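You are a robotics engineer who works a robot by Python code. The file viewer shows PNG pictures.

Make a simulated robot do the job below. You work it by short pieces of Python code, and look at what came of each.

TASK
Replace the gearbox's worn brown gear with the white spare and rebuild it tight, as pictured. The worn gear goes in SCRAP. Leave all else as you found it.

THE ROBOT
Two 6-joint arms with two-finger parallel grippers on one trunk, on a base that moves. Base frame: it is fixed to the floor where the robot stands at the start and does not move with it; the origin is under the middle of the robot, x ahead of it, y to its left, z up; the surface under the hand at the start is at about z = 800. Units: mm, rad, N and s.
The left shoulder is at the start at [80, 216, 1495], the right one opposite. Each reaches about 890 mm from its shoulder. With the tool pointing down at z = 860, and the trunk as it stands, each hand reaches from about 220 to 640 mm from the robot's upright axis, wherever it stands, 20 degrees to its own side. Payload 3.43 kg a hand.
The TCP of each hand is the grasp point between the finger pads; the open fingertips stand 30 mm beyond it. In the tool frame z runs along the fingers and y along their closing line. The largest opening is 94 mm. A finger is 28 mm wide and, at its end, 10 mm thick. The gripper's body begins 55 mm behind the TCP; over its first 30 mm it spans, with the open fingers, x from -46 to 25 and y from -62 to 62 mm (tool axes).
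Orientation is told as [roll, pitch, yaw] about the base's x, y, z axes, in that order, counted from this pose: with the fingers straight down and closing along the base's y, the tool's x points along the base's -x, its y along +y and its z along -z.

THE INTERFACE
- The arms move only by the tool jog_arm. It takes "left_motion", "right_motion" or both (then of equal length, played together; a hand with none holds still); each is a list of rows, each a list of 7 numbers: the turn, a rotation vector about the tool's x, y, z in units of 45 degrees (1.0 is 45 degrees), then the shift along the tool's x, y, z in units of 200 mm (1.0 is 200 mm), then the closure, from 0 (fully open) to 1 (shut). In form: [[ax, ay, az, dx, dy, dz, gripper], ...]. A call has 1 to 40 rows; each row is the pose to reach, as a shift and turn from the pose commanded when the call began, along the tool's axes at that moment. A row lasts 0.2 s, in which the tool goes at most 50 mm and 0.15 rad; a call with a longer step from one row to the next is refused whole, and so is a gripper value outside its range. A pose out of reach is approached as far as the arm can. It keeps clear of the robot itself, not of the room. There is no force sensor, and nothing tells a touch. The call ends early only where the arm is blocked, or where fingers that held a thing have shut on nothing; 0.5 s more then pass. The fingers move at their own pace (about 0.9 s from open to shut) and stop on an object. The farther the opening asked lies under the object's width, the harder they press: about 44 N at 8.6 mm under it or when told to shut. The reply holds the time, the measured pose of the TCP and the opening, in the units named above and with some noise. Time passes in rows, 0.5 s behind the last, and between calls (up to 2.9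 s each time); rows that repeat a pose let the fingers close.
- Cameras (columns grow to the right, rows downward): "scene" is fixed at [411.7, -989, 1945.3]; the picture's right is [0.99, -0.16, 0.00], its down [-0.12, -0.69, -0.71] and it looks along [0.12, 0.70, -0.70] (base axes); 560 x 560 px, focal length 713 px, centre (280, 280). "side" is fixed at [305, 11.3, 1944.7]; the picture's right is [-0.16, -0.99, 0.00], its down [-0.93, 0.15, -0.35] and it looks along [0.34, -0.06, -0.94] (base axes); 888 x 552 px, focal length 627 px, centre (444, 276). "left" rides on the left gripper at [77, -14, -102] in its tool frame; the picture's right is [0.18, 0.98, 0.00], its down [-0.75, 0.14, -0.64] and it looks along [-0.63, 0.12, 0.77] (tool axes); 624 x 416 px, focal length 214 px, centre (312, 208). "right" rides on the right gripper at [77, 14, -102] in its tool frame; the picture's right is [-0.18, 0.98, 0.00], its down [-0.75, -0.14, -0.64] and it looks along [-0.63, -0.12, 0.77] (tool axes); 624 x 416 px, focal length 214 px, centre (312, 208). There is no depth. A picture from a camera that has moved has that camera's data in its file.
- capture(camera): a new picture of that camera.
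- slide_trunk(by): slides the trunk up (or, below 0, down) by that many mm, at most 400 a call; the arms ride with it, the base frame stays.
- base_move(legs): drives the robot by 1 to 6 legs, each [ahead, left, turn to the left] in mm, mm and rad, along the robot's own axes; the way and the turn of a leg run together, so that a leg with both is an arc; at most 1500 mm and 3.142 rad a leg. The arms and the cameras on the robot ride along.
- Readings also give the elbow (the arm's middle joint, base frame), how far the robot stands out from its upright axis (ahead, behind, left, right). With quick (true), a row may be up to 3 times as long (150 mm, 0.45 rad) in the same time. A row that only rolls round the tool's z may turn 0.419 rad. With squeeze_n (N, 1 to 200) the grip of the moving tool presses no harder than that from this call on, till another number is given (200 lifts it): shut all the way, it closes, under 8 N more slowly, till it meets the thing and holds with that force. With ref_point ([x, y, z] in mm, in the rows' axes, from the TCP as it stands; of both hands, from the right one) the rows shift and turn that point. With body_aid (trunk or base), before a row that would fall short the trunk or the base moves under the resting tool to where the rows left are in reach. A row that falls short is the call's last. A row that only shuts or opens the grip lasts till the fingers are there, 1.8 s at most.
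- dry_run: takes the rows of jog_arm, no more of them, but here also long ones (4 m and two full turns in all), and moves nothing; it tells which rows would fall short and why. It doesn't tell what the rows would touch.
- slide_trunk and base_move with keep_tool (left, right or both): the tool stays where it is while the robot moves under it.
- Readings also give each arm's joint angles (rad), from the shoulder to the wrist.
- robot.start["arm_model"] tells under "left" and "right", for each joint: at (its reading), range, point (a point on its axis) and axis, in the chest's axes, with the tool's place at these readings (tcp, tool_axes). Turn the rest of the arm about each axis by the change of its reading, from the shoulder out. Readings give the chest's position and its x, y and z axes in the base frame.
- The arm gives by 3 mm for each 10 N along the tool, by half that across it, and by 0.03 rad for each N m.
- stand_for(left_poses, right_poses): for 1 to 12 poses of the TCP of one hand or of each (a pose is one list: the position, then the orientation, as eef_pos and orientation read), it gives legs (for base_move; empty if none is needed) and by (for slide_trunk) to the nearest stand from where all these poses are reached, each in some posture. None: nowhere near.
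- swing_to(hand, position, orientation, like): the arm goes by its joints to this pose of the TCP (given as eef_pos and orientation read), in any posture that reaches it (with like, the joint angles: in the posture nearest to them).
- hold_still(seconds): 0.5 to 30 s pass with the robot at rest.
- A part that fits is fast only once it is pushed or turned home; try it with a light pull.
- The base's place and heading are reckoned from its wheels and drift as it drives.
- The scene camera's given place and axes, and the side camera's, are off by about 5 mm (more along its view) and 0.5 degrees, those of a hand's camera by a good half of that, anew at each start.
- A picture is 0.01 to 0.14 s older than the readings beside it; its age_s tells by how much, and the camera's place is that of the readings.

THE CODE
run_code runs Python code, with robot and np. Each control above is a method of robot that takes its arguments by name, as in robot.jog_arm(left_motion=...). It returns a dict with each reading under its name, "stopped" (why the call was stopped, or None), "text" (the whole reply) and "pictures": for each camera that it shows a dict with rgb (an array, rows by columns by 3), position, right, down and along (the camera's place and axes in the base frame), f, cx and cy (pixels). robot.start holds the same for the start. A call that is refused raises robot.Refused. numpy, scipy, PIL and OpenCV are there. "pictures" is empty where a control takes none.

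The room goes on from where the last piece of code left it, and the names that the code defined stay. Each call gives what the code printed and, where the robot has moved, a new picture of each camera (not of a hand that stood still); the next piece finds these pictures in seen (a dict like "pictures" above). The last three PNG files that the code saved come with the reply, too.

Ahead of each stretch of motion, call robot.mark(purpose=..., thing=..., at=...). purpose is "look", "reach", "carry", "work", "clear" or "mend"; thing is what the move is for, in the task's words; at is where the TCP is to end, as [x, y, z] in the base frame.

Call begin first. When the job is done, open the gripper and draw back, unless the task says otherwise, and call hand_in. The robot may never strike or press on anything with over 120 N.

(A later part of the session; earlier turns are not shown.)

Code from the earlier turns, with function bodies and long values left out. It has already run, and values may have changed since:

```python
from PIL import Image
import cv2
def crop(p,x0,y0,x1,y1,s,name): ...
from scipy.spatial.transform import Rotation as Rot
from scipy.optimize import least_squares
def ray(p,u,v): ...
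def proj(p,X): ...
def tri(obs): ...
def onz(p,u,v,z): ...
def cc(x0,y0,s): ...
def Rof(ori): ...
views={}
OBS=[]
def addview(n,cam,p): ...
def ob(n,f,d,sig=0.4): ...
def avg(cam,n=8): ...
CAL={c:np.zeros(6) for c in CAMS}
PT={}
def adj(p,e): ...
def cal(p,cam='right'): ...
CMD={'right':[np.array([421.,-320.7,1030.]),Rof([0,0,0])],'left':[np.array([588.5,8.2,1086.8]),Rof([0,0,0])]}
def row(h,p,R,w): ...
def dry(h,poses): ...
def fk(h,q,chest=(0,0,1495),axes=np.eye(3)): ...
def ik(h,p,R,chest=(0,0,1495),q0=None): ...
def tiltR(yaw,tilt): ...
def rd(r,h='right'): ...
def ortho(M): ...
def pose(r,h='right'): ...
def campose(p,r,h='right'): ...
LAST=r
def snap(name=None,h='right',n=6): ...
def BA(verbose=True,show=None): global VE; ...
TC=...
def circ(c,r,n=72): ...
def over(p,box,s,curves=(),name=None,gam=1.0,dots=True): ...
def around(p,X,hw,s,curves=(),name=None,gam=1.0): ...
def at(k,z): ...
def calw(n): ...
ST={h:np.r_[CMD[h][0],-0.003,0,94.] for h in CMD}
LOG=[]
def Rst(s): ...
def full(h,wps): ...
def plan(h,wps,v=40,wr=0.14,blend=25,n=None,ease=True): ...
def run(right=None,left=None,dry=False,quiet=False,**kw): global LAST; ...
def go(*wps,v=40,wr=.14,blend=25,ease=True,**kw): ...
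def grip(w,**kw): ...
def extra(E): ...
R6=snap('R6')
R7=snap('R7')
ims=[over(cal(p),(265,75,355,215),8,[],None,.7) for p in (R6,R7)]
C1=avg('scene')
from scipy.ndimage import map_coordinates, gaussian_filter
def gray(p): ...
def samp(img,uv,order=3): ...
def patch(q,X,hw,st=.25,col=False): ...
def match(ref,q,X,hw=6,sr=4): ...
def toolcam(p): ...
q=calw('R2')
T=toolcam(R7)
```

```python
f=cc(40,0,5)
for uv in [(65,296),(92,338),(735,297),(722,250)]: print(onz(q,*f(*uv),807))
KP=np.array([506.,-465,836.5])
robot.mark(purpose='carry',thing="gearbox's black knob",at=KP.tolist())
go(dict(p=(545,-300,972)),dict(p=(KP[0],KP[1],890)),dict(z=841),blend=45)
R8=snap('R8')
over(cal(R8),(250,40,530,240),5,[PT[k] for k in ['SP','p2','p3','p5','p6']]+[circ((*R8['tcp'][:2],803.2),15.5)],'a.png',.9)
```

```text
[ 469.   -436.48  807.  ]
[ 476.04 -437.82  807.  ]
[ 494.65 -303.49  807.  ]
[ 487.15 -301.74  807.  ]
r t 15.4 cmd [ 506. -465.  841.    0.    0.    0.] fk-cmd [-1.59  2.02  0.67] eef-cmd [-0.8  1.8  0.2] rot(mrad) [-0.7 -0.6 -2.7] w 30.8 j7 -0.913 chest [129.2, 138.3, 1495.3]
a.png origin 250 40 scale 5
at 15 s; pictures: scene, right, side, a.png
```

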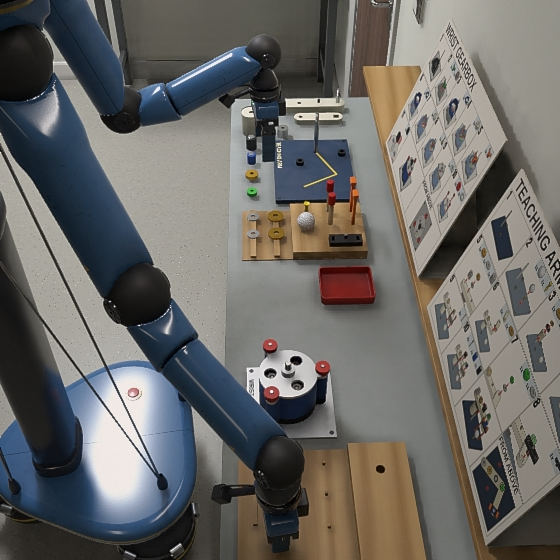

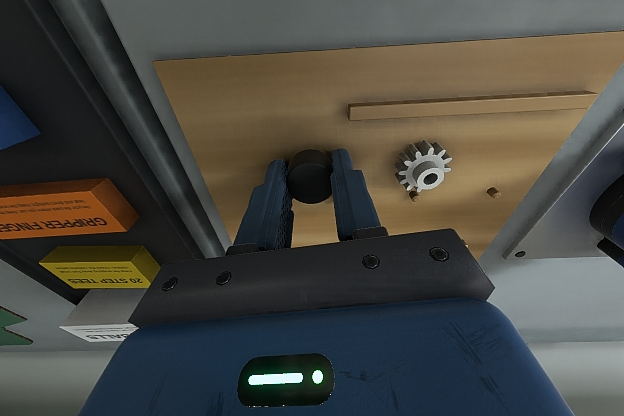

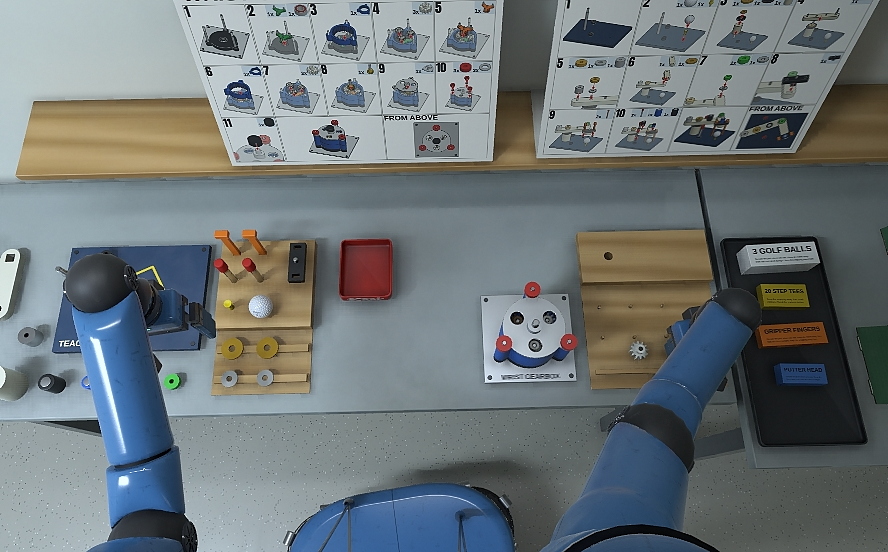

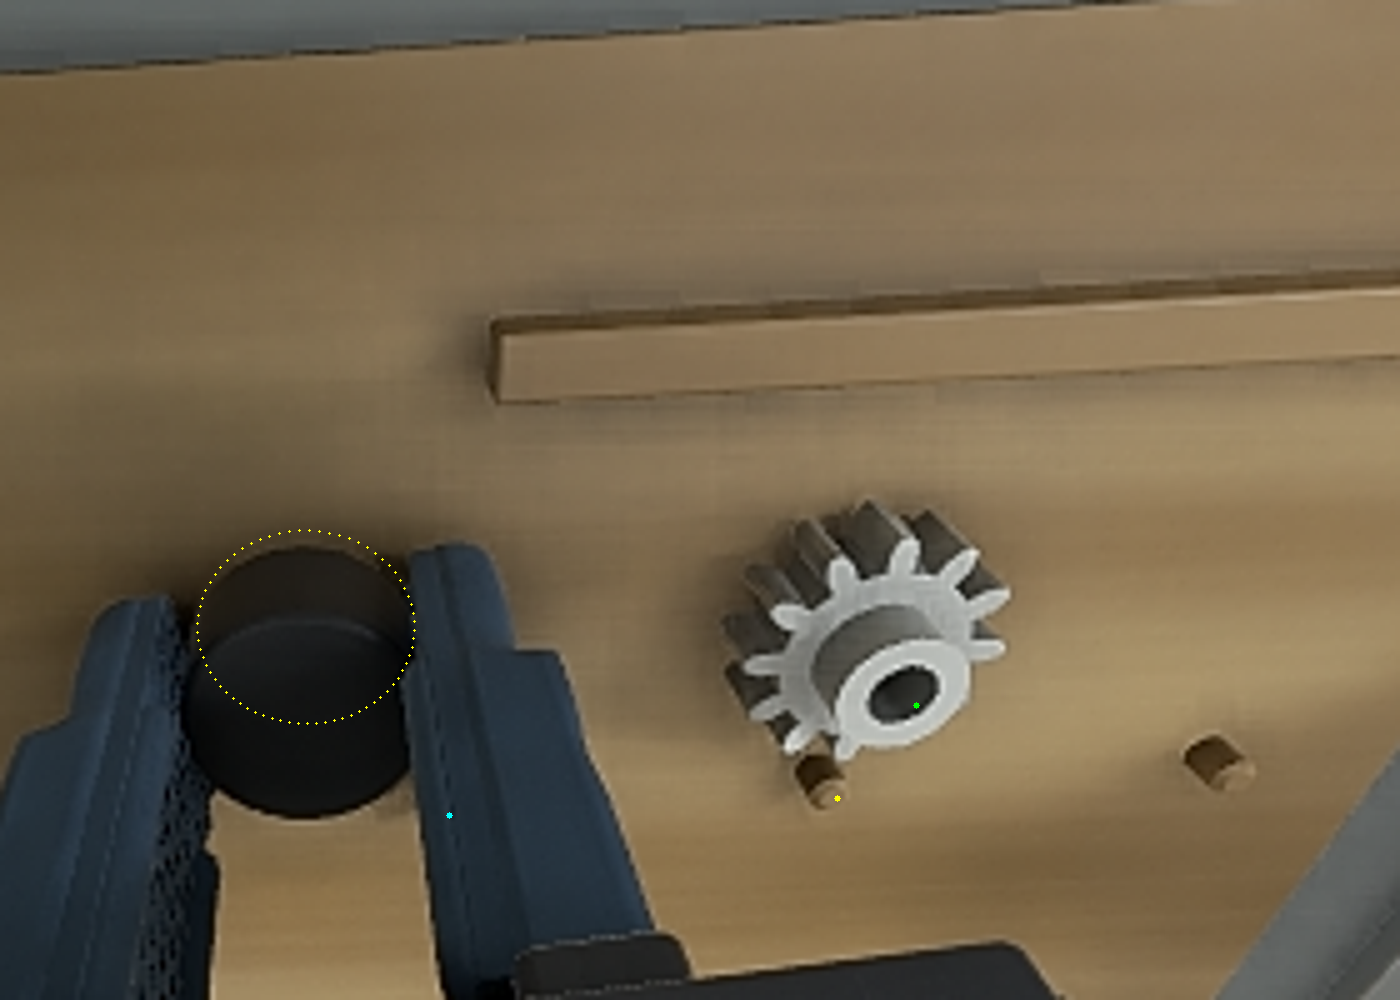

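```python
ob('R8',cc(250,40,5),dict(SP=(903,692),p2=(828,796),p1=(1235,773),r1=(498,333),r2=(498,403)),.4)
ob('R2',cc(40,0,5),dict(r1=(65,296),r2=(92,338),SP=(396,520),tNL=(735,70),p1=(768,615),p2=(521,628),p3=(280,638),p5=(645,843),p6=(431,856),hole=(870,1127)),.5)
ob('R1',cc(95,30,7),dict(r1=(78,300),r2=(105,348)),.6)
def auto(n,keys,ref=None,sig=.25,thr=.75):
    q=cal(views[n][1])
    for k in keys:
        u,v=proj(q,PT[k])
        if not(8<u<616 and 8<v<300): continue
        uv,m=match(calw(ref or REF[k]),q,PT[k],*HW.get(k,(6,4)))
        if uv is not None and m>thr:
            OBS[:]=[o for o in OBS if not(o[0]==n and o[1]==k)];OBS.append((n,k,uv,sig))
        print(n,k,round(float(m),2),None if uv is None else uv-[u,v],end='; ')
    print()
REF=dict(sNL='R2',sNR='R2',sFL='R1',sFR='R1',hole='R2',tNL='R2',r1='R8',r2='R8',SP='R8',A='R2',B='R2',C='R2');HW=dict(hole=(11,5),A=(4,3),B=(4,3),C=(4,3))
auto('R8',['sFR'])
for n in['R3','R5','R7']: auto(n,['sNL','sNR','hole','tNL','SP','A','B','C']+(['sFL'] if n!='R3' else []))
BA(show=['A','B','C','K','wN','SP','sNL','tNL','r1','r2','p1','p2'])
q=calw('R8');o,d=ray(q,250+490/5,40+320/5);t=np.linalg.lstsq(d[:2,None],PT['r1'][:2]-o[:2],rcond=None)[0];print(o+d*t)
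C2=avg('scene');crop(C2,255,325,335,405,14,'a.png');S2=avg('side');crop(S2,490,275,585,375,12,'b.png')
```

```text
R8 sFR 0.86 [-0.84 -1.02]; 
R3 sNL 0.96 [-0.82 -0.32]; R3 sNR 0.97 [-0.47 -0.35]; R3 hole 0.96 [-0.02 -0.41]; R3 tNL 0.95 [-0.27 -0.51]; R3 SP 0.94 [3.13 1.37]; R3 A 0.94 [-0.56 -0.77]; R3 B 0.96 [-1.11 -0.7 ]; R3 C 0.91 [-0.63 -0.94]; 
R5 sNL 0.97 [-0.19 -0.79]; R5 sNR 0.99 [ 0.06 -0.42]; R5 hole 0.7 [ 0.24 -0.55]; R5 tNL 0.91 [-0.03 -0.74]; R5 SP 0.96 [3.91 1.66]; R5 A 0.95 [ 0.05 -0.88]; R5 B 0.96 [-0.35 -0.99]; R5 C 0.94 [ 0.13 -0.87]; R5 sFL 0.73 [0.96 0.01]; 
R7 sNL 0.98 [-0.28 -0.04]; R7 sNR 0.97 [-0.53 -0.1 ]; R7 hole 0.7 [-0.85 -0.1 ]; R7 tNL 0.93 [-0.51  0.09]; R7 SP 0.96 [2.16 1.73]; R7 A 0.88 [-0.12  0.33]; R7 B 0.98 [-0.38  0.16]; R7 C 0.91 [-0.79  0.12]; R7 sFL 0.94 [-0.28  0.26]; 
odo [ 2.49  2.73 -0.82]
side [-1.13 -0.13 -3.44] [-0.03 -0.06  0.27] +- [3.16 3.3  3.36] [0.18 0.17 0.16]
scene [ 1.45  0.92 -2.94] [-0.23  0.54  0.23] +- [4.06 4.22 3.28] [0.18 0.18 0.16]
right [ 1.29 -0.62  4.38] [-0.01 -0.15  0.22] +- [0.36 0.58 1.4 ] [0.13 0.12 0.08]
left [-2.51 -1.22  0.81] [ 0.25  0.08 -0.04] +- [1.29 1.46 1.85] [0.21 0.18 0.18]
A [ 634.19 -199.41  910.14] [0.92 0.31 1.48]
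B [ 547.48 -131.07  910.17] [0.77 0.32 1.53]
C [ 531.67 -240.91  910.38] [0.72 0.39 1.47]
K [ 570.92 -190.34  925.9 ] [0.82 0.31 1.52]
SP [ 517.5  -387.38  822.42] [0.78 0.4  1.4 ]
p1 [ 551.61 -328.74  809.02] [0.81 0.48 1.41]
p2 [ 543.74 -388.86  809.37] [0.84 0.44 1.44]
r1 [ 467.78 -433.47  809.21] [0.78 0.4  1.57]
r2 [ 475.16 -434.16  810.16] [0.8  0.41 1.56]
sNL [ 512.14 -106.38  804.47] [0.82 0.44 1.83]
tNL [ 461.91 -286.18  802.48] [0.77 0.52 1.67]
wN [ 538.25 -185.62  892.71] [0.77 0.3  1.64]
S0 rms 0.21  {}
C0 rms 0.21  {}
R0 rms 0.34 [ 0.    0.11 -0.17 -0.22  0.12 -0.17] {'p2': [-0.5, 1.1]}
L0 rms 0.28 [-0.03 -0.01  0.    0.11  0.04 -0.02] {}
R1 rms 0.36 [-0.37 -0.13 -0.13 -0.19 -0.42 -0.35] {'SP': [1.8, 1.1]}
R2 rms 0.49 [ 0.08 -0.22  0.34  0.35  1.12 -0.18] {'SP': [2.4, 1.3]}
R3 rms 0.09 [ 0.25  0.17 -0.21  0.14  0.    0.21] {}
R5 rms 0.19 [-0.06  0.24 -0.17 -0.31 -0.98  0.67] {}
R7 rms 0.11 [ 0.1  -0.4   0.26  0.33  0.    0.39] {}
R8 rms 0.25 [-0.01  0.2   0.11 -0.09  0.05 -0.12] {}
[ 467.84 -433.61  803.22]
at 15 s; pictures: a.png, b.png
```

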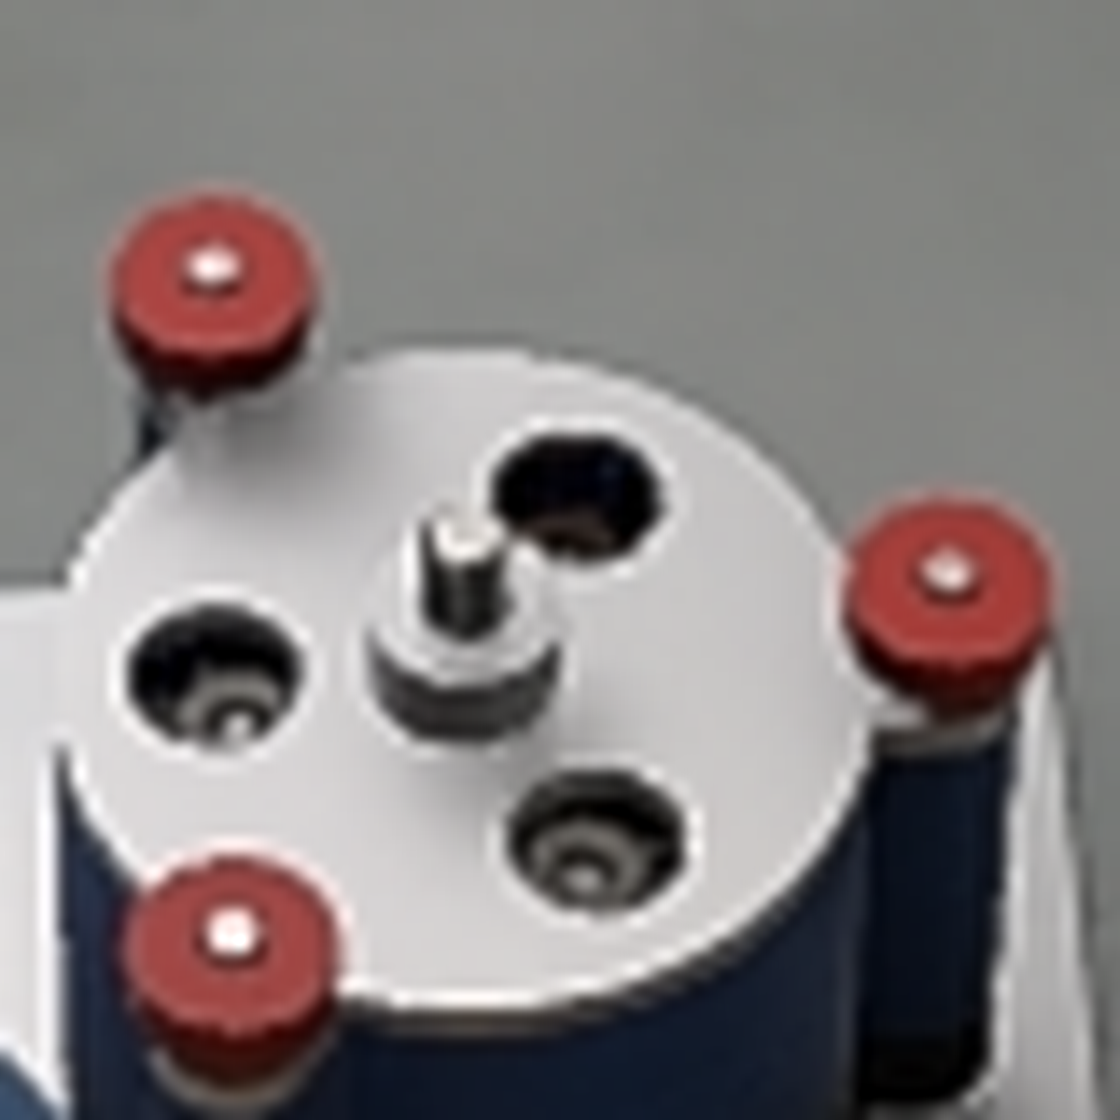

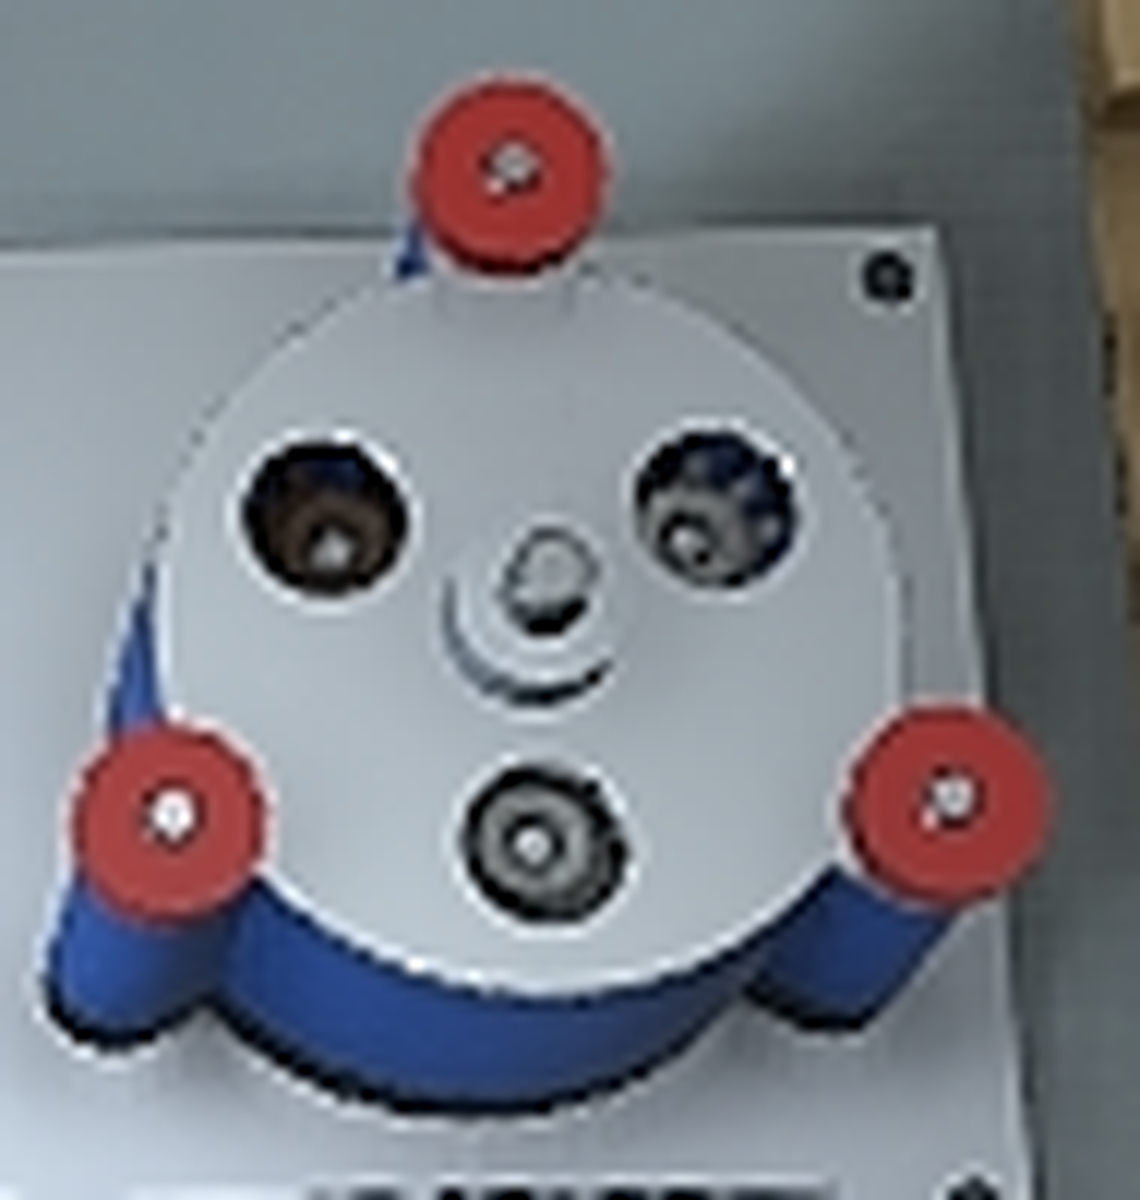

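```python
OBS[:]=[o for o in OBS if not(o[1]=='SP' and o[0] in('R3','R5','R7'))]
def match(ref,q,X,hw=6,sr=4,Xr=None):
    a=patch(ref,X if Xr is None else Xr,hw);b=patch(q,X,hw+sr);m=cv2.matchTemplate(b,a,cv2.TM_CCOEFF_NORMED);i,j=np.unravel_index(m.argmax(),m.shape)
    if not(0<i<m.shape[0]-1 and 0<j<m.shape[1]-1): return None,0
    sub=lambda a,b,c:(a-c)/(2*(a-2*b+c))
    d=-(np.array([i+sub(*m[i-1:i+2,j]),j+sub(*m[i,j-1:j+2])])*.25-sr)
    return proj(q,X+np.r_[d,0]),m.max()
def auto(n,keys,ref=None,sig=.25,thr=.8):
    q=cal(views[n][1])
    for k in keys:
        u,v=proj(q,PT[k])
        if not(8<u<616 and 8<v<300): continue
        rn=ref or REF[k];qr=calw(rn);uvr=[o[2] for o in OBS if o[0]==rn and o[1]==k][0]
        uv,m=match(qr,q,PT[k],*HW.get(k,(6,4)),Xr=onz(qr,*uvr,PT[k][2]))
        if uv is not None and m>thr:
            OBS[:]=[o for o in OBS if not(o[0]==n and o[1]==k)];OBS.append((n,k,uv,sig))
        print(n,k,round(float(m),2),None if uv is None else uv-[u,v],end='; ')
    print()
BA(show=['A','B','C','K','wN','SP','tNL'])
go(dict(z=835.2),v=6)
KP=ST['right'][:3].copy();KPfk=LOG[-1][2].copy()
robot.mark(purpose='clear',thing="gearbox's black knob",at=[506,-465,880])
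grip(42)
R9=snap('R9')
def redness(p):
    a=p['rgbf'];return (a[...,0]-a[...,1])
def polyr(t,ph,ap): return ap/np.cos((t-ph+np.pi/12)%(np.pi/6)-np.pi/12)
def poly(c,ph,ap=13.7,n=145):
    t=np.linspace(0,2*np.pi,n);return np.asarray(c,float)+polyr(t,ph,ap)[:,None]*np.stack([np.cos(t),np.sin(t),0*t],1)
def fitnut(q,c,rng=None):
    img=redness(q);t=np.linspace(0,2*np.pi,180,endpoint=False);rr=np.arange(11,16.5,.1)
    if rng is not None: t=t[rng(t)]
    d=np.stack([np.cos(t),np.sin(t),0*t],1);v=samp(img,proj(q,c+d[:,None]*rr[None,:,None]));g=np.gradient(v,axis=1);e=c[:2]+d[:,:2]*rr[g.argmin(1)][:,None]
    def f(x):
        dd=e-x[:2];return np.hypot(*dd.T)-polyr(np.arctan2(dd[:,1],dd[:,0]),x[2],x[3])
    o=min((least_squares(f,[c[0],c[1],ph,13.6],loss='cauchy',f_scale=.15) for ph in np.arange(0,.52,.1)),key=lambda o:o.cost)
    return np.r_[o.x[:2],np.degrees(o.x[2])%30,o.x[3],np.median(np.abs(o.fun))]
ims=[]
for k in 'ABC':
    for n in['R2','R3','R5','R7']: print(k,n,fitnut(calw(n),at(k,907.5)))
    ims.append(patch(calw('R3'),at(k,907.5),20,.1,True))
Image.fromarray(np.clip(np.hstack(ims),0,255).astype(np.uint8)).save('a.png')
```

```text
odo [ 2.51  2.77 -0.38]
side [-1.55 -0.62 -4.21] [-0.06 -0.06  0.24] +- [3.17 3.3  3.36] [0.18 0.17 0.16]
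scene [ 1.01  0.31 -2.65] [-0.25  0.56  0.21] +- [4.04 4.21 3.27] [0.18 0.18 0.16]
right [ 1.24 -0.71  4.46] [-0.04 -0.12  0.17] +- [0.36 0.58 1.39] [0.13 0.12 0.08]
left [-2.16 -1.15  0.95] [ 0.26  0.09 -0.07] +- [1.28 1.46 1.84] [0.21 0.18 0.18]
A [ 634.26 -199.36  910.09] [0.92 0.31 1.47]
B [ 547.53 -131.08  909.92] [0.77 0.32 1.53]
C [ 531.8  -240.97  910.29] [0.72 0.39 1.46]
K [ 570.97 -190.4   925.76] [0.81 0.31 1.52]
SP [ 515.89 -387.96  823.71] [0.8  0.4  1.41]
tNL [ 462.14 -286.48  802.05] [0.77 0.52 1.66]
wN [ 538.28 -185.69  892.53] [0.76 0.3  1.63]
S0 rms 0.16  {}
C0 rms 0.16  {}
R0 rms 0.32 [-0.01  0.11 -0.17 -0.22  0.12 -0.14] {'p2': [-0.4, 1.1]}
L0 rms 0.27 [-0.02 -0.01  0.    0.11  0.04 -0.03] {}
R1 rms 0.12 [-0.35 -0.13 -0.21 -0.02 -0.85 -0.05] {}
R2 rms 0.23 [ 0.12 -0.19  0.27  0.45  0.46  0.23] {}
R3 rms 0.07 [ 0.22  0.18 -0.17  0.02  0.21 -0.07] {}
R5 rms 0.09 [-0.13  0.24 -0.08 -0.38 -0.23  0.2 ] {}
R7 rms 0.1 [ 0.1  -0.39  0.28  0.25  0.09  0.17] {}
R8 rms 0.11 [ 0.04  0.14  0.1  -0.1   0.01 -0.02] {}
r t 16.3 cmd [ 506.  -465.   835.2    0.     0.     0. ] fk-cmd [-1.27  1.7   0.26] eef-cmd [1.  0.6 1.5] rot(mrad) [ 1.   0.6 -2.7] w 30.8 j7 -0.913 chest [129.3, 138.2, 1495.3]
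r t 17.3 cmd [ 506.  -465.   835.2    0.     0.    42. ] fk-cmd [-0.73  0.99  0.46] eef-cmd [1.2 0.7 1.3] rot(mrad) [-1.5 -1.2 -2.7] w 41.7 j7 -0.913 chest [129.2, 138.4, 1495.3]
A R2 [ 635.93 -199.71    8.89   13.66    0.1 ]
A R3 [ 636.08 -199.86    6.92   13.67    0.09]
A R5 [ 635.99 -199.69    6.21   13.68    0.09]
A R7 [ 635.94 -199.79    7.01   13.65    0.19]
B R2 [ 547.81 -130.8     6.96   13.71    0.07]
B R3 [ 547.86 -130.85    6.86   13.71    0.05]
B R5 [ 547.82 -130.87    6.87   13.69    0.06]
B R7 [ 547.77 -130.82    7.2    13.71    0.06]
C R2 [ 532.26 -241.61    7.62   13.79    0.11]
C R3 [ 532.32 -241.83    7.41   13.79    0.1 ]
C R5 [ 532.37 -241.73    7.8    13.79    0.11]
C R7 [ 532.18 -241.7     6.96   13.8     0.12]
at 17 s; pictures: scene, right, side, a.png
```

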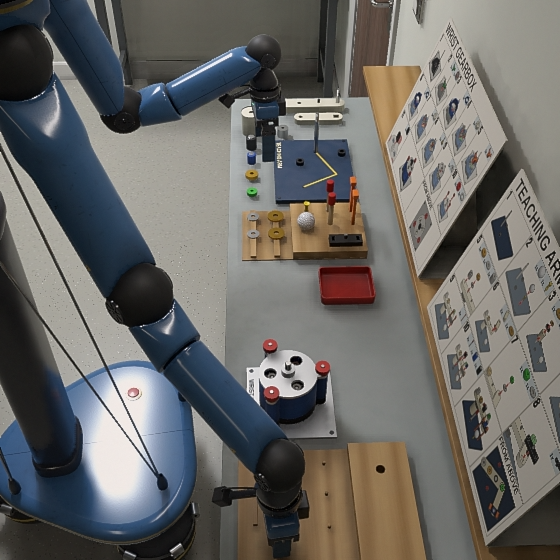

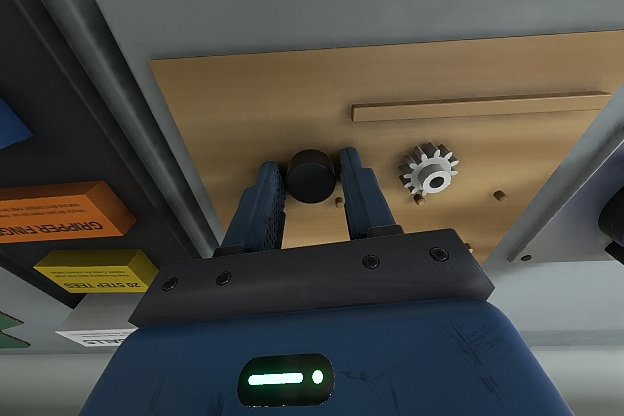

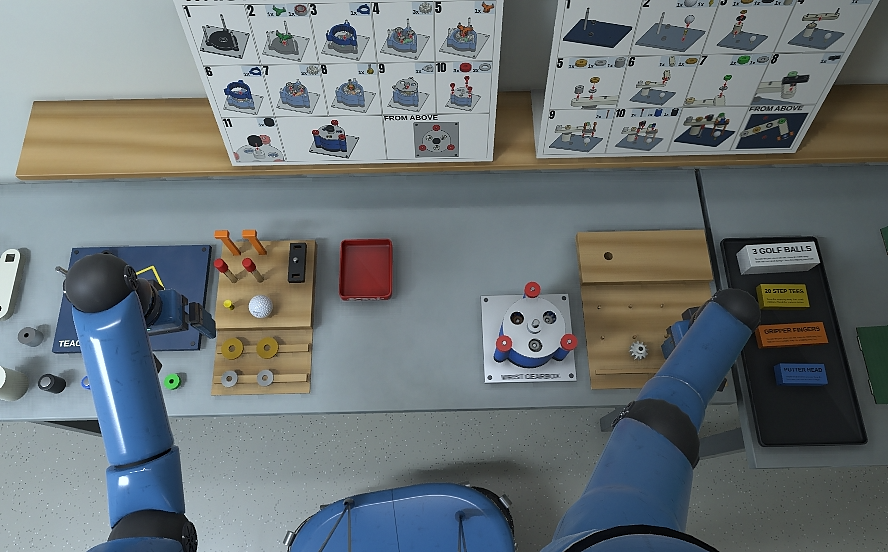

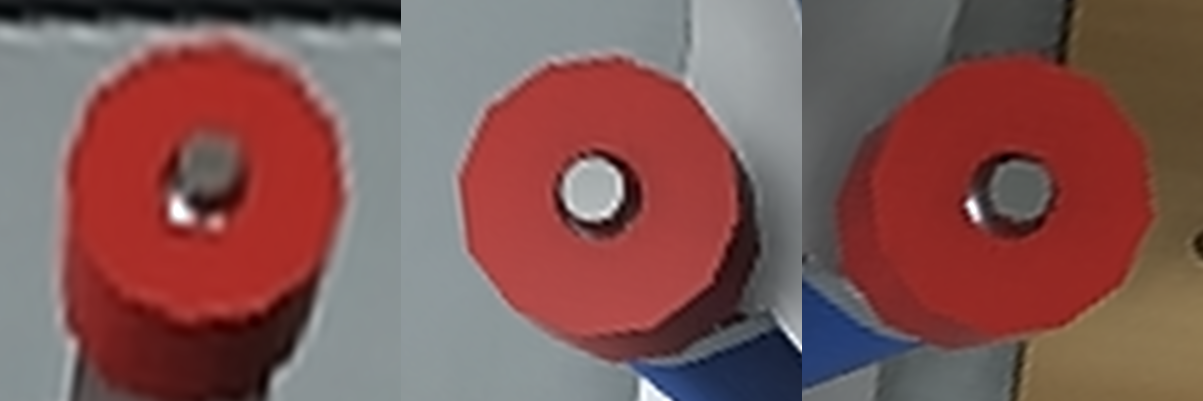

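```python
D=np.radians
Cn=PT['C'].copy()
robot.mark(purpose='reach',thing="gearbox's near right red nut",at=[Cn[0],Cn[1],929.5])
go(dict(z=870,yaw=D(-8)),dict(p=(518,-370,965),yaw=D(-85)),dict(p=(Cn[0],Cn[1],965),yaw=D(-168)),dict(z=945,yaw=D(-173)),blend=30,wr=.145)
R10=snap('R10')
auto('R10',['sNL','sNR','sFR','sFL','tNL','A','B','C','hole'])
over(cal(R10),(100,0,500,260),4,[PT[k] for k in ['sNL','sNR','sFR','sFL','tNL','A','B','C','hole','SP','p1','p4']],'a.png',.9)
```

```text
r t 22.3 cmd [ 531.8  -240.97  945.     -3.02    0.     42.  ] fk-cmd [-0.88  0.83  0.65] eef-cmd [1.7  0.97 1.7 ] rot(mrad) [-0.8  4.9  0.2] w 41.7 j7 2.553 chest [129.3, 138.3, 1495.3]
R10 sNL 0.0 None; R10 sNR 0.36 [-0.54  1.52]; R10 tNL 0.0 None; R10 B 0.82 [1.38 3.77]; R10 C 0.47 [-0.11  3.56]; 
a.png origin 100 0 scale 4
at 22 s; pictures: scene, right, side, a.png
```

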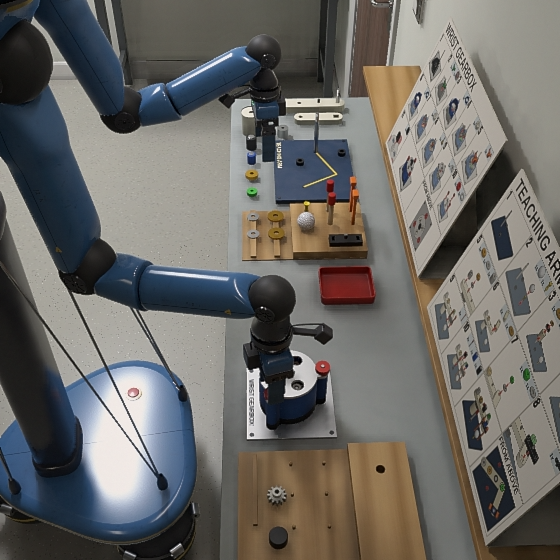

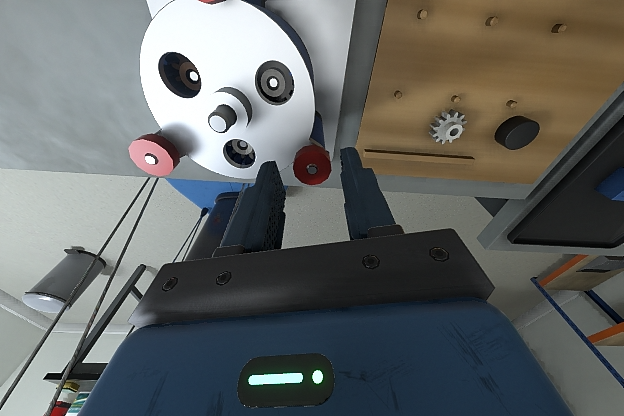

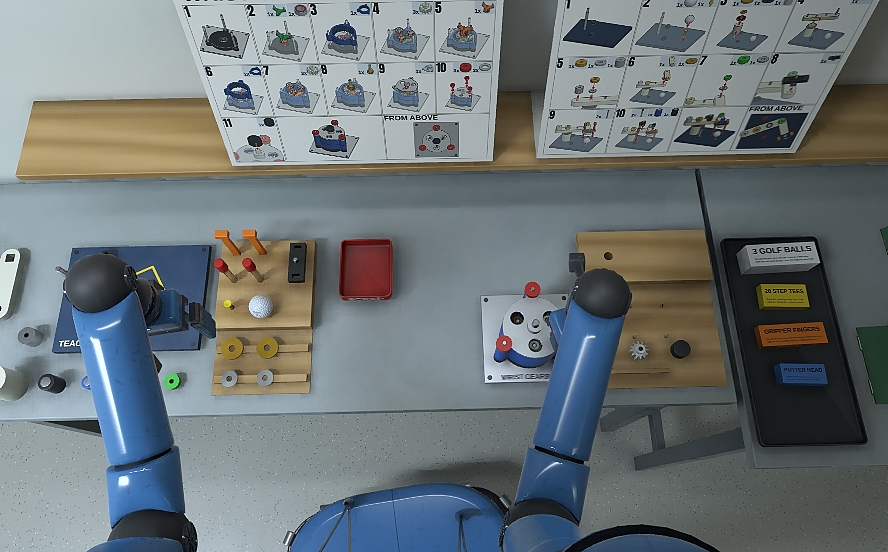

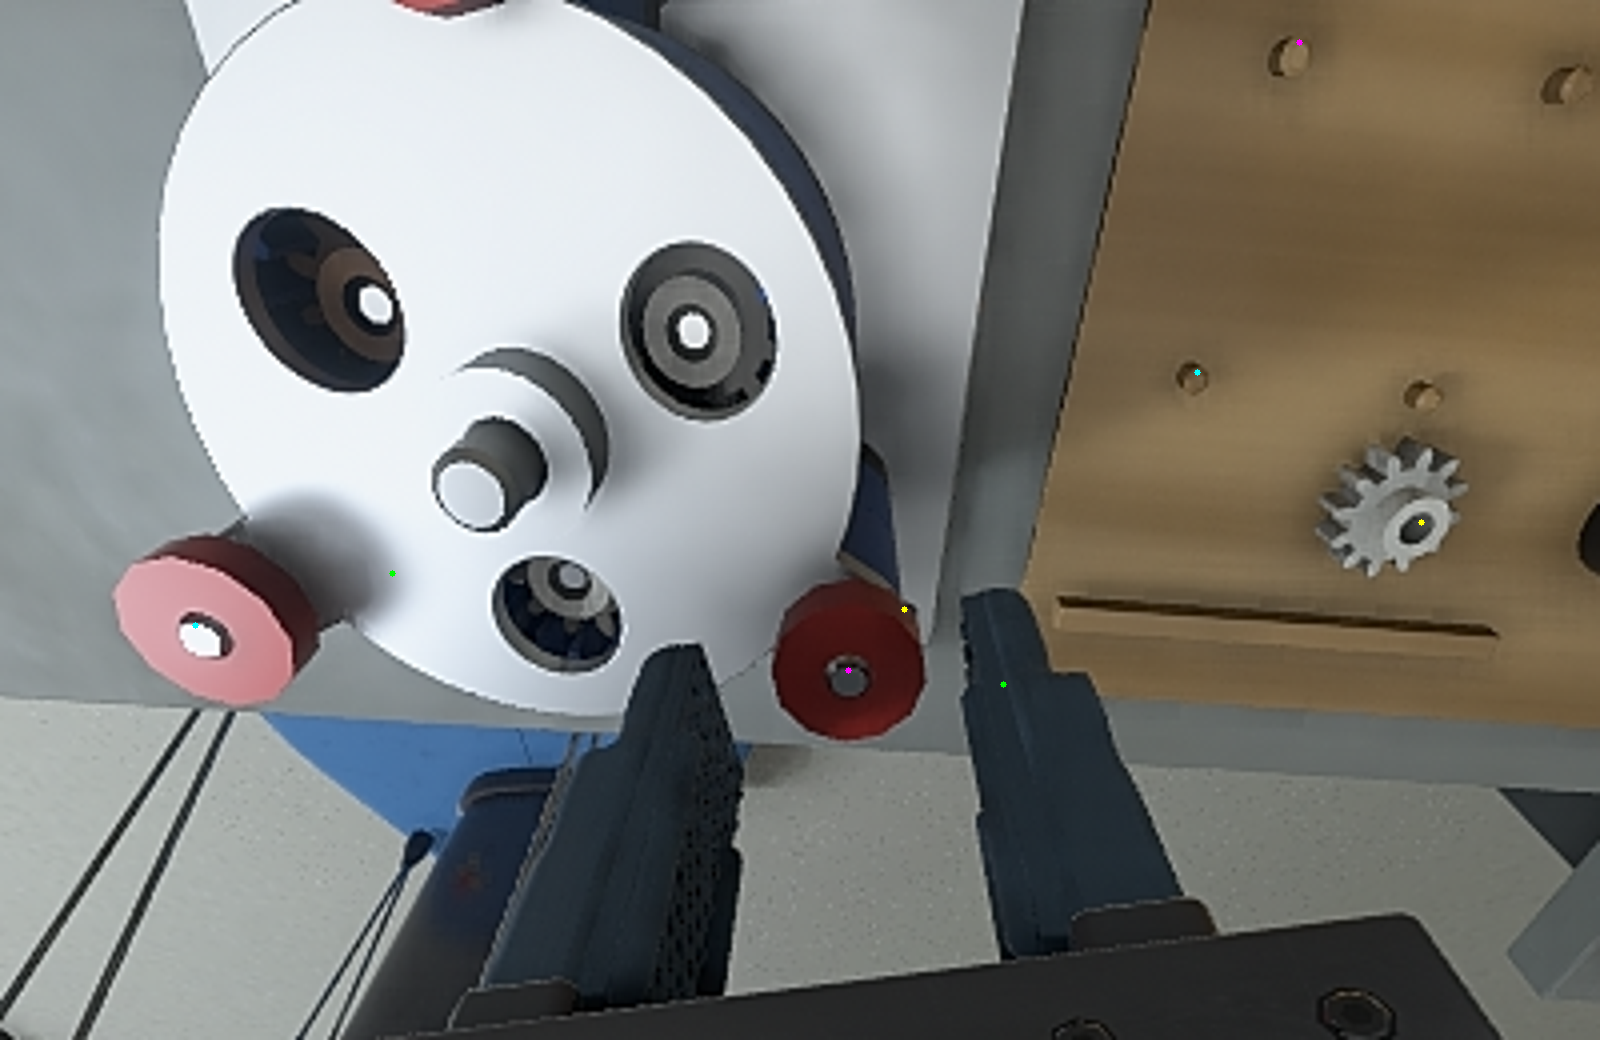

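```python
OBS[:]=[o for o in OBS if o[0]!='R10']
def fitcirc(q,c,r,sign,dr=1.3,img=None,rng=None,fixr=False,it=2):
    img=gray(q) if img is None else img;c=np.array(c,float)
    for _ in range(it):
        t=np.linspace(0,2*np.pi,90,endpoint=False);rr=np.arange(r-dr,r+dr,.05)
        if rng is not None: t=t[rng(t)]
        d=np.stack([np.cos(t),np.sin(t),0*t],1);v=samp(img,proj(q,c+d[:,None]*rr[None,:,None]));g=np.gradient(v,axis=1);g=g*sign if sign else np.abs(g)
        e=c[:2]+d[:,:2]*rr[g.argmax(1)][:,None]
        o=least_squares(lambda x:np.hypot(*(e-x[:2]).T)-(r if fixr else x[2]),[c[0],c[1],r],loss='cauchy',f_scale=.15);c[:2]=o.x[:2];r=o.x[2]
    return c,r,np.median(np.abs(o.fun))
def obc(n,k,uv,z,r,sign,sig=.2,**kw):
    q=cal(views[n][1]);c,r_,e=fitcirc(q,onz(q,*uv,z),r,sign,**kw);u=proj(q,c)
    OBS[:]=[o for o in OBS if not(o[0]==n and o[1]==k)];OBS.append((n,k,u,sig));print(n,k,u-uv,round(r_,2),round(e,2))
f=cc(100,0,4)
obc('R10','B',f(202,640),910,3.2,-1,dr=.9);obc('R10','C',f(848,682),910,3.2,-1,dr=.9,sig=.35)
obc('R10','pinB',f(376,303),884,2.2,-1,dr=.9);obc('R10','pinR',f(693,329),884,2.2,-1,dr=.9);obc('R10','pinN',f(572,576),884,2.2,-1,dr=.9)
obc('R10','wB',f(319,299),892.5,11,1);obc('R10','wR',f(698,330),892.5,11,1);obc('R10','wN',f(557,614),892.5,11,1);obc('R10','SP',f(1416,527),824,3.5,1,sig=.3)
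ob('R10',f,dict(p1=(1195,380),p2=(1429,397),p4=(1295,55),p5=(1578,82)),.6)
f=cc(195,100,7)
obc('R2','pinB',f(1008,378),884,2.2,-1,dr=.9);ob('R2',f,dict(pinR=(629,396),pinN=(796,36)),.35)
f=cc(225,35,8)
obc('R1','pinB',f(851,905),884,2.2,-1,dr=.9);ob('R1',f,dict(pinR=(514,922),pinN=(661,605)),.35)
f=cc(240,110,5)
obc('R3','pinB',f(513,288),884,2.2,-1,dr=.9);ob('R3',f,dict(pinR=(205,302),pinN=(343,22)),.4)
BA(show=['A','B','C','K','wN','wB','wR','SP','tNL','pinB','pinR','pinN']);print(extra(CAL)*.4,extra.d)
```

```text
R10 B [-0.34  0.06] 3.22 0.14
R10 C [0.36 0.03] 2.99 0.07
R10 pinB [-0.02  0.55] 2.56 0.05
R10 pinR [0.25 0.57] 2.51 0.05
R10 pinN [-0.02  0.23] 2.39 0.06
R10 wB [0.48 1.7 ] 12.1 0.06
R10 wR [0.22 1.65] 12.13 0.05
R10 wN [0.27 0.96] 12.11 0.09
R10 SP [0.18 0.5 ] 4.13 0.09
R2 pinB [-0.28 -0.06] 2.49 0.06
R1 pinB [-0.2   0.07] 2.52 0.1
R3 pinB [-0.13 -0.07] 2.46 0.13
odo [ 2.57  2.8  -0.21]
side [-0.91  0.07 -5.01] [-0.04 -0.09  0.22] +- [3.   3.15 3.2 ] [0.17 0.16 0.15]
scene [ 0.74  0.57 -4.13] [-0.19  0.53  0.18] +- [3.97 4.07 3.11] [0.18 0.17 0.15]
right [ 0.96 -0.57  2.7 ] [-0.07 -0.05  0.22] +- [0.24 0.5  0.69] [0.09 0.08 0.07]
left [-2.28 -1.24 -0.83] [ 0.21  0.16 -0.1 ] +- [1.2  1.41 1.45] [0.19 0.16 0.17]
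A [ 633.28 -199.23  911.68] [0.55 0.25 0.98]
B [ 546.3  -131.19  912.29] [0.24 0.26 0.81]
C [ 530.78 -240.71  912.05] [0.21 0.22 0.82]
K [ 569.99 -190.32  927.38] [0.41 0.26 1.04]
SP [ 515.11 -387.66  824.92] [0.33 0.29 0.87]
pinB [ 588.55 -166.91  882.13] [0.26 0.21 0.83]
pinN [ 540.75 -186.33  882.37] [0.23 0.21 0.86]
pinR [ 581.39 -218.2   882.03] [0.23 0.22 0.86]
tNL [ 461.33 -286.19  803.45] [0.3  0.45 1.22]
wB [ 590.41 -164.31  893.86] [0.26 0.29 0.89]
wN [ 537.51 -185.6   893.65] [0.23 0.21 0.84]
wR [ 582.46 -220.68  893.18] [0.28 0.28 1.25]
S0 rms 0.14  {}
C0 rms 0.16  {}
R0 rms 0.3 [ 0.    0.12 -0.17 -0.23  0.12 -0.08] {'p2': [-0.3, 1.0]}
L0 rms 0.33 [-0.03 -0.01 -0.    0.09  0.07 -0.04] {}
R1 rms 0.14 [-0.5  -0.15 -0.19 -0.01 -1.   -0.06] {}
R2 rms 0.23 [ 0.06 -0.19  0.29  0.45  0.41  0.22] {}
R3 rms 0.17 [ 0.24  0.17 -0.19  0.04  0.21 -0.13] {}
R5 rms 0.09 [-0.14  0.26 -0.12 -0.38 -0.25  0.19] {}
R7 rms 0.1 [ 0.06 -0.41  0.26  0.24  0.04  0.14] {}
R8 rms 0.15 [ 0.06  0.09  0.12 -0.04  0.01 -0.07] {}
R10 rms 0.16 [-0.16 -0.06 -0.07  0.05 -0.08  0.08] {}
[ 0.42 -0.    0.53  0.49 -0.1   0.43 -0.04 -0.84 -0.87 -0.19  0.23  0.34  0.16 -0.05 -0.06  0.22 -0.05] [-0.15  0.82 -0.09]
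at 22 s; pictures: none, as the robot has not moved
```

```python
go(dict(p=(531.5,-241.3,930.3),w=38),v=15)
N0=snap('N0')
grip(0)
N1=snap()
robot.mark(purpose='work',thing="gearbox's near right red nut",at=[531,-241,932])
go(dict(yaw=D(-83),z=930.7),wr=.3)
N2=snap('N2')
def strip(ps,name,box=(265,130,355,210),s=7,gam=.7):
    Image.fromarray(np.hstack([over(p,box,s,[],None,gam) for p in ps])).save(name)
strip([N0,N1,N2],'a.png')
for p in(N0,N1,N2): print(fitnut(toolcam(p),np.array([0,0,20.])))
```

```text
r t 23.3 cmd [ 531.5  -241.3   930.3    -3.02    0.     38.  ] fk-cmd [0.04 0.41 0.53] eef-cmd [ 1.5 -0.2  0.5] rot(mrad) [-2.7 -5.3  2.8] w 38.6 j7 2.548 chest [129.2, 138.5, 1495.3]
r t 24.3 cmd [ 531.5  -241.3   930.3    -3.02    0.      0.  ] fk-cmd [-0.62  0.73  0.6 ] eef-cmd [1.4 0.4 0.3] rot(mrad) [ 0.2 -3.5  3.1] w 25.9 j7 2.546 chest [129.2, 138.9, 1495.3]
r t 26.3 cmd [ 531.5  -241.3   930.7    -1.45    0.      0.  ] fk-cmd [-0.38  0.81  0.58] eef-cmd [ 0.1  0.9 -0.7] rot(mrad) [ 3.9 -2.3  0.6] w 25.9 j7 0.977 chest [129.3, 139.0, 1494.8]
[ 0.32 -0.67 29.51 13.37  0.1 ]
[ 0.29  0.09  0.65 13.34  0.14]
[ 0.29  0.05  0.41 13.44  0.24]
at 26 s; pictures: scene, right, side, a.png
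```

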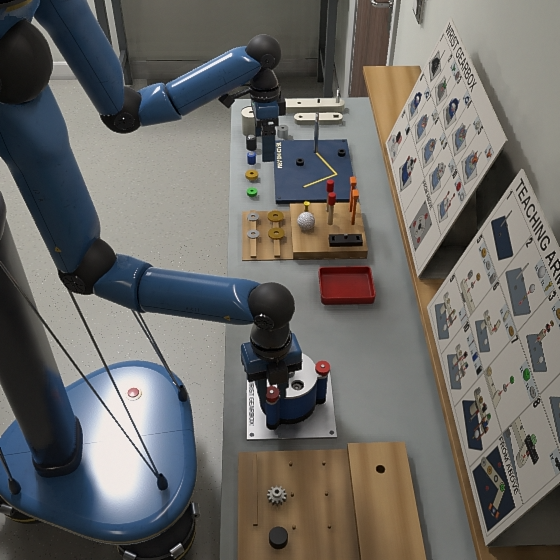

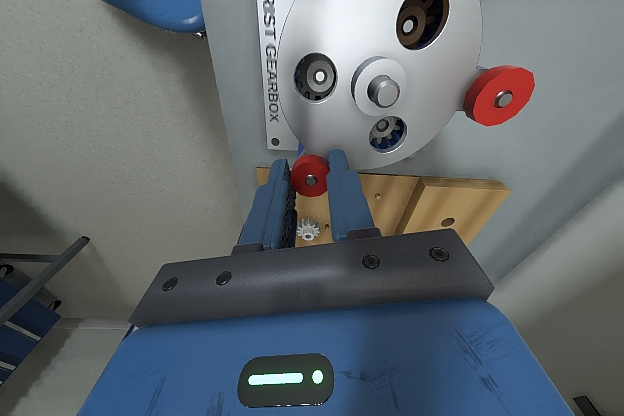

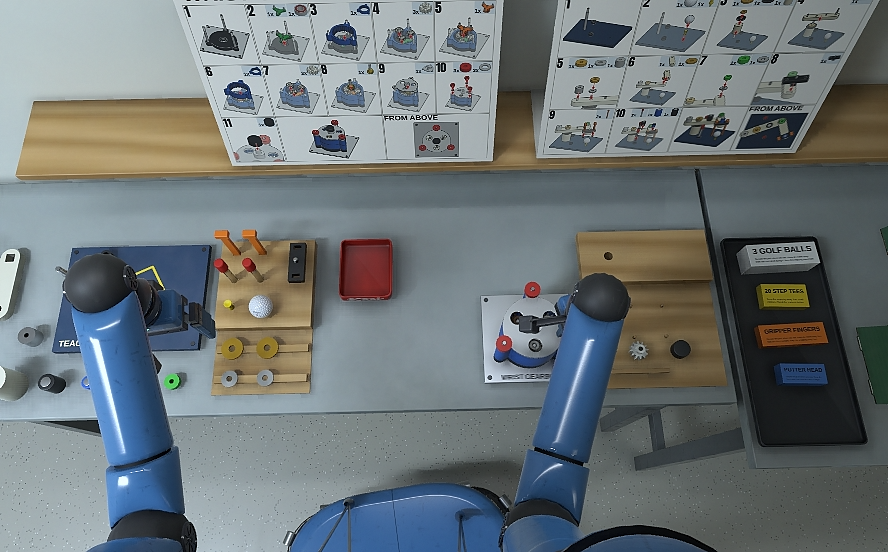

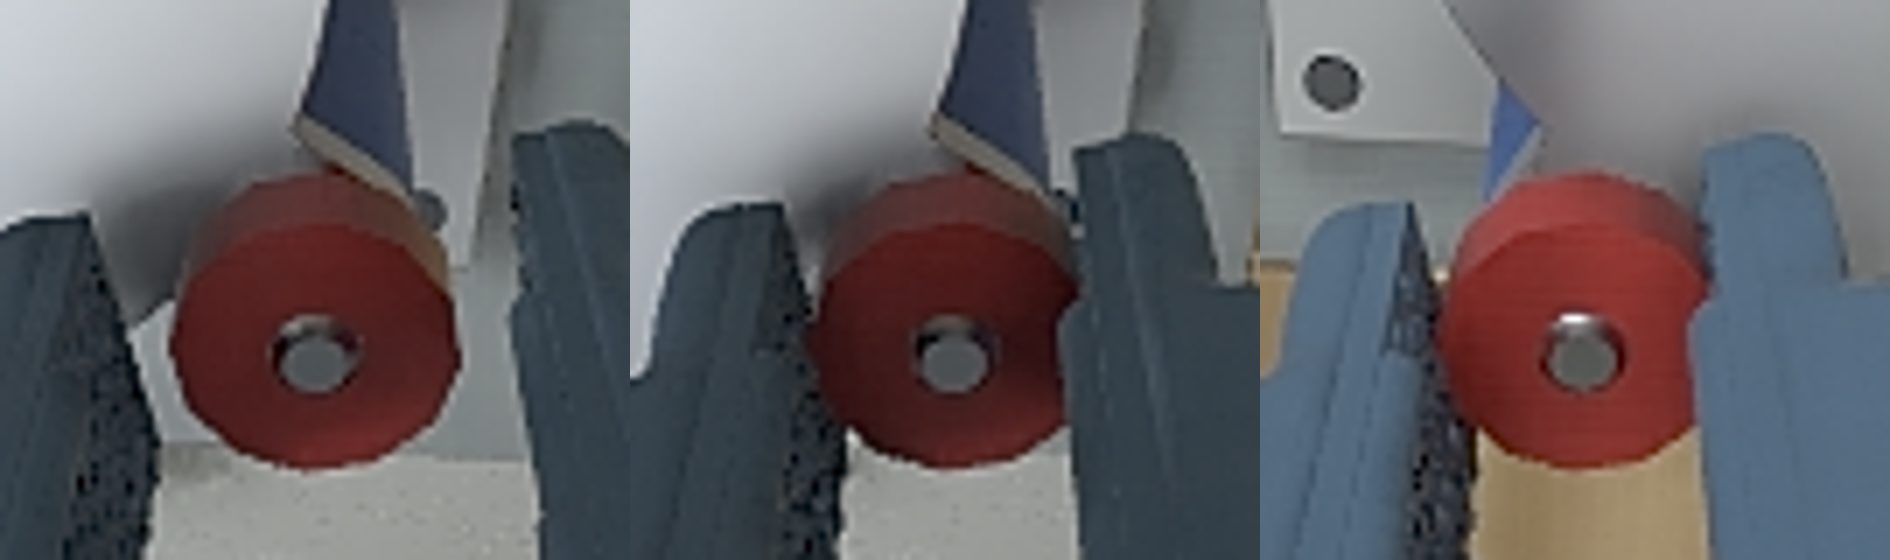

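```python
def row(h,p,R,w,yaw=None):
    p0,R0_=CMD[h];rv=Rot.from_matrix(R0_.T@R).as_rotvec()
    if yaw is not None and abs(yaw-ST[h][3])>3.0: rv=np.array([0,0,-(yaw-ST[h][3])])
    return list(rv/(np.pi/4))+list(R0_.T@(np.asarray(p)-p0)/200)+[float(np.clip(1-w/94,0,1))]
def run(right=None,left=None,dry=False,quiet=False,**kw):
    global LAST
    T={h:t for h,t in(('right',right),('left',left)) if t is not None}
    a={h+'_motion':[[float(x) for x in row(h,s[:3],Rst(s),s[5],s[3])] for s in t] for h,t in T.items()}
    if dry: print(robot.dry_run(**a)['text']);return
    r=robot.jog_arm(**a,**kw);LAST=r
    for h,t in T.items():
        ST[h]=np.array(t[-1],float);CMD[h]=[ST[h][:3].copy(),Rst(ST[h])]
        p,R=pose(r,h);LOG.append((h,ST[h].copy(),p,R,{k:v for k,v in r.items() if k!='pictures'}))
        if not quiet: print('t',r['time'],'cmd',ST[h][:3],round(np.degrees(ST[h][3]),1),'fk-cmd',p-ST[h][:3],'eef-cmd',np.array(r[h+'_eef_pos'])-ST[h][:3],'mrad',(1e3*Rot.from_matrix(R@CMD[h][1].T).as_rotvec()).round(1),'w',r[h+'_gripper_width'],'j7',r[h+'_joint angles'][6],r['chest position'])
    if r['stopped']: print('STOPPED',r['text']); raise RuntimeError('stopped')
    return r
go(dict(yaw=D(140),z=931.8),wr=.41)
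N3=snap('N3')
strip([N1,N2,N3],'a.png')
for p in(N1,N2,N3):
    print(fitnut(toolcam(p),np.array([0,0,20.])),fitcirc(toolcam(p),(0,0,19.5),3.1,-1,dr=.9))
```

```text
t 29.0 cmd [ 531.5 -241.3  931.8] 140.0 fk-cmd [ 1.31  0.4  -0.15] eef-cmd [1.6 0.4 1.4] mrad [-1.7  1.2  0.7] w 25.9 j7 -2.913 [130.6, 138.9, 1494.2]
[ 0.29  0.09  0.65 13.34  0.14] (array([-0.71, -0.08, 19.5 ]), np.float64(3.0617602068855687), np.float64(0.045630433287238814))
[ 0.29  0.05  0.41 13.44  0.24] (array([-0.28, -0.09, 19.5 ]), np.float64(3.0769359609614417), np.float64(0.09783681350053253))
[ 0.18  0.19  0.55 13.42  0.26] (array([ 0.05,  0.01, 19.5 ]), np.float64(3.118224427994061), np.float64(0.04593363123543437))
at 29 s; pictures: scene, right, side, a.png
```

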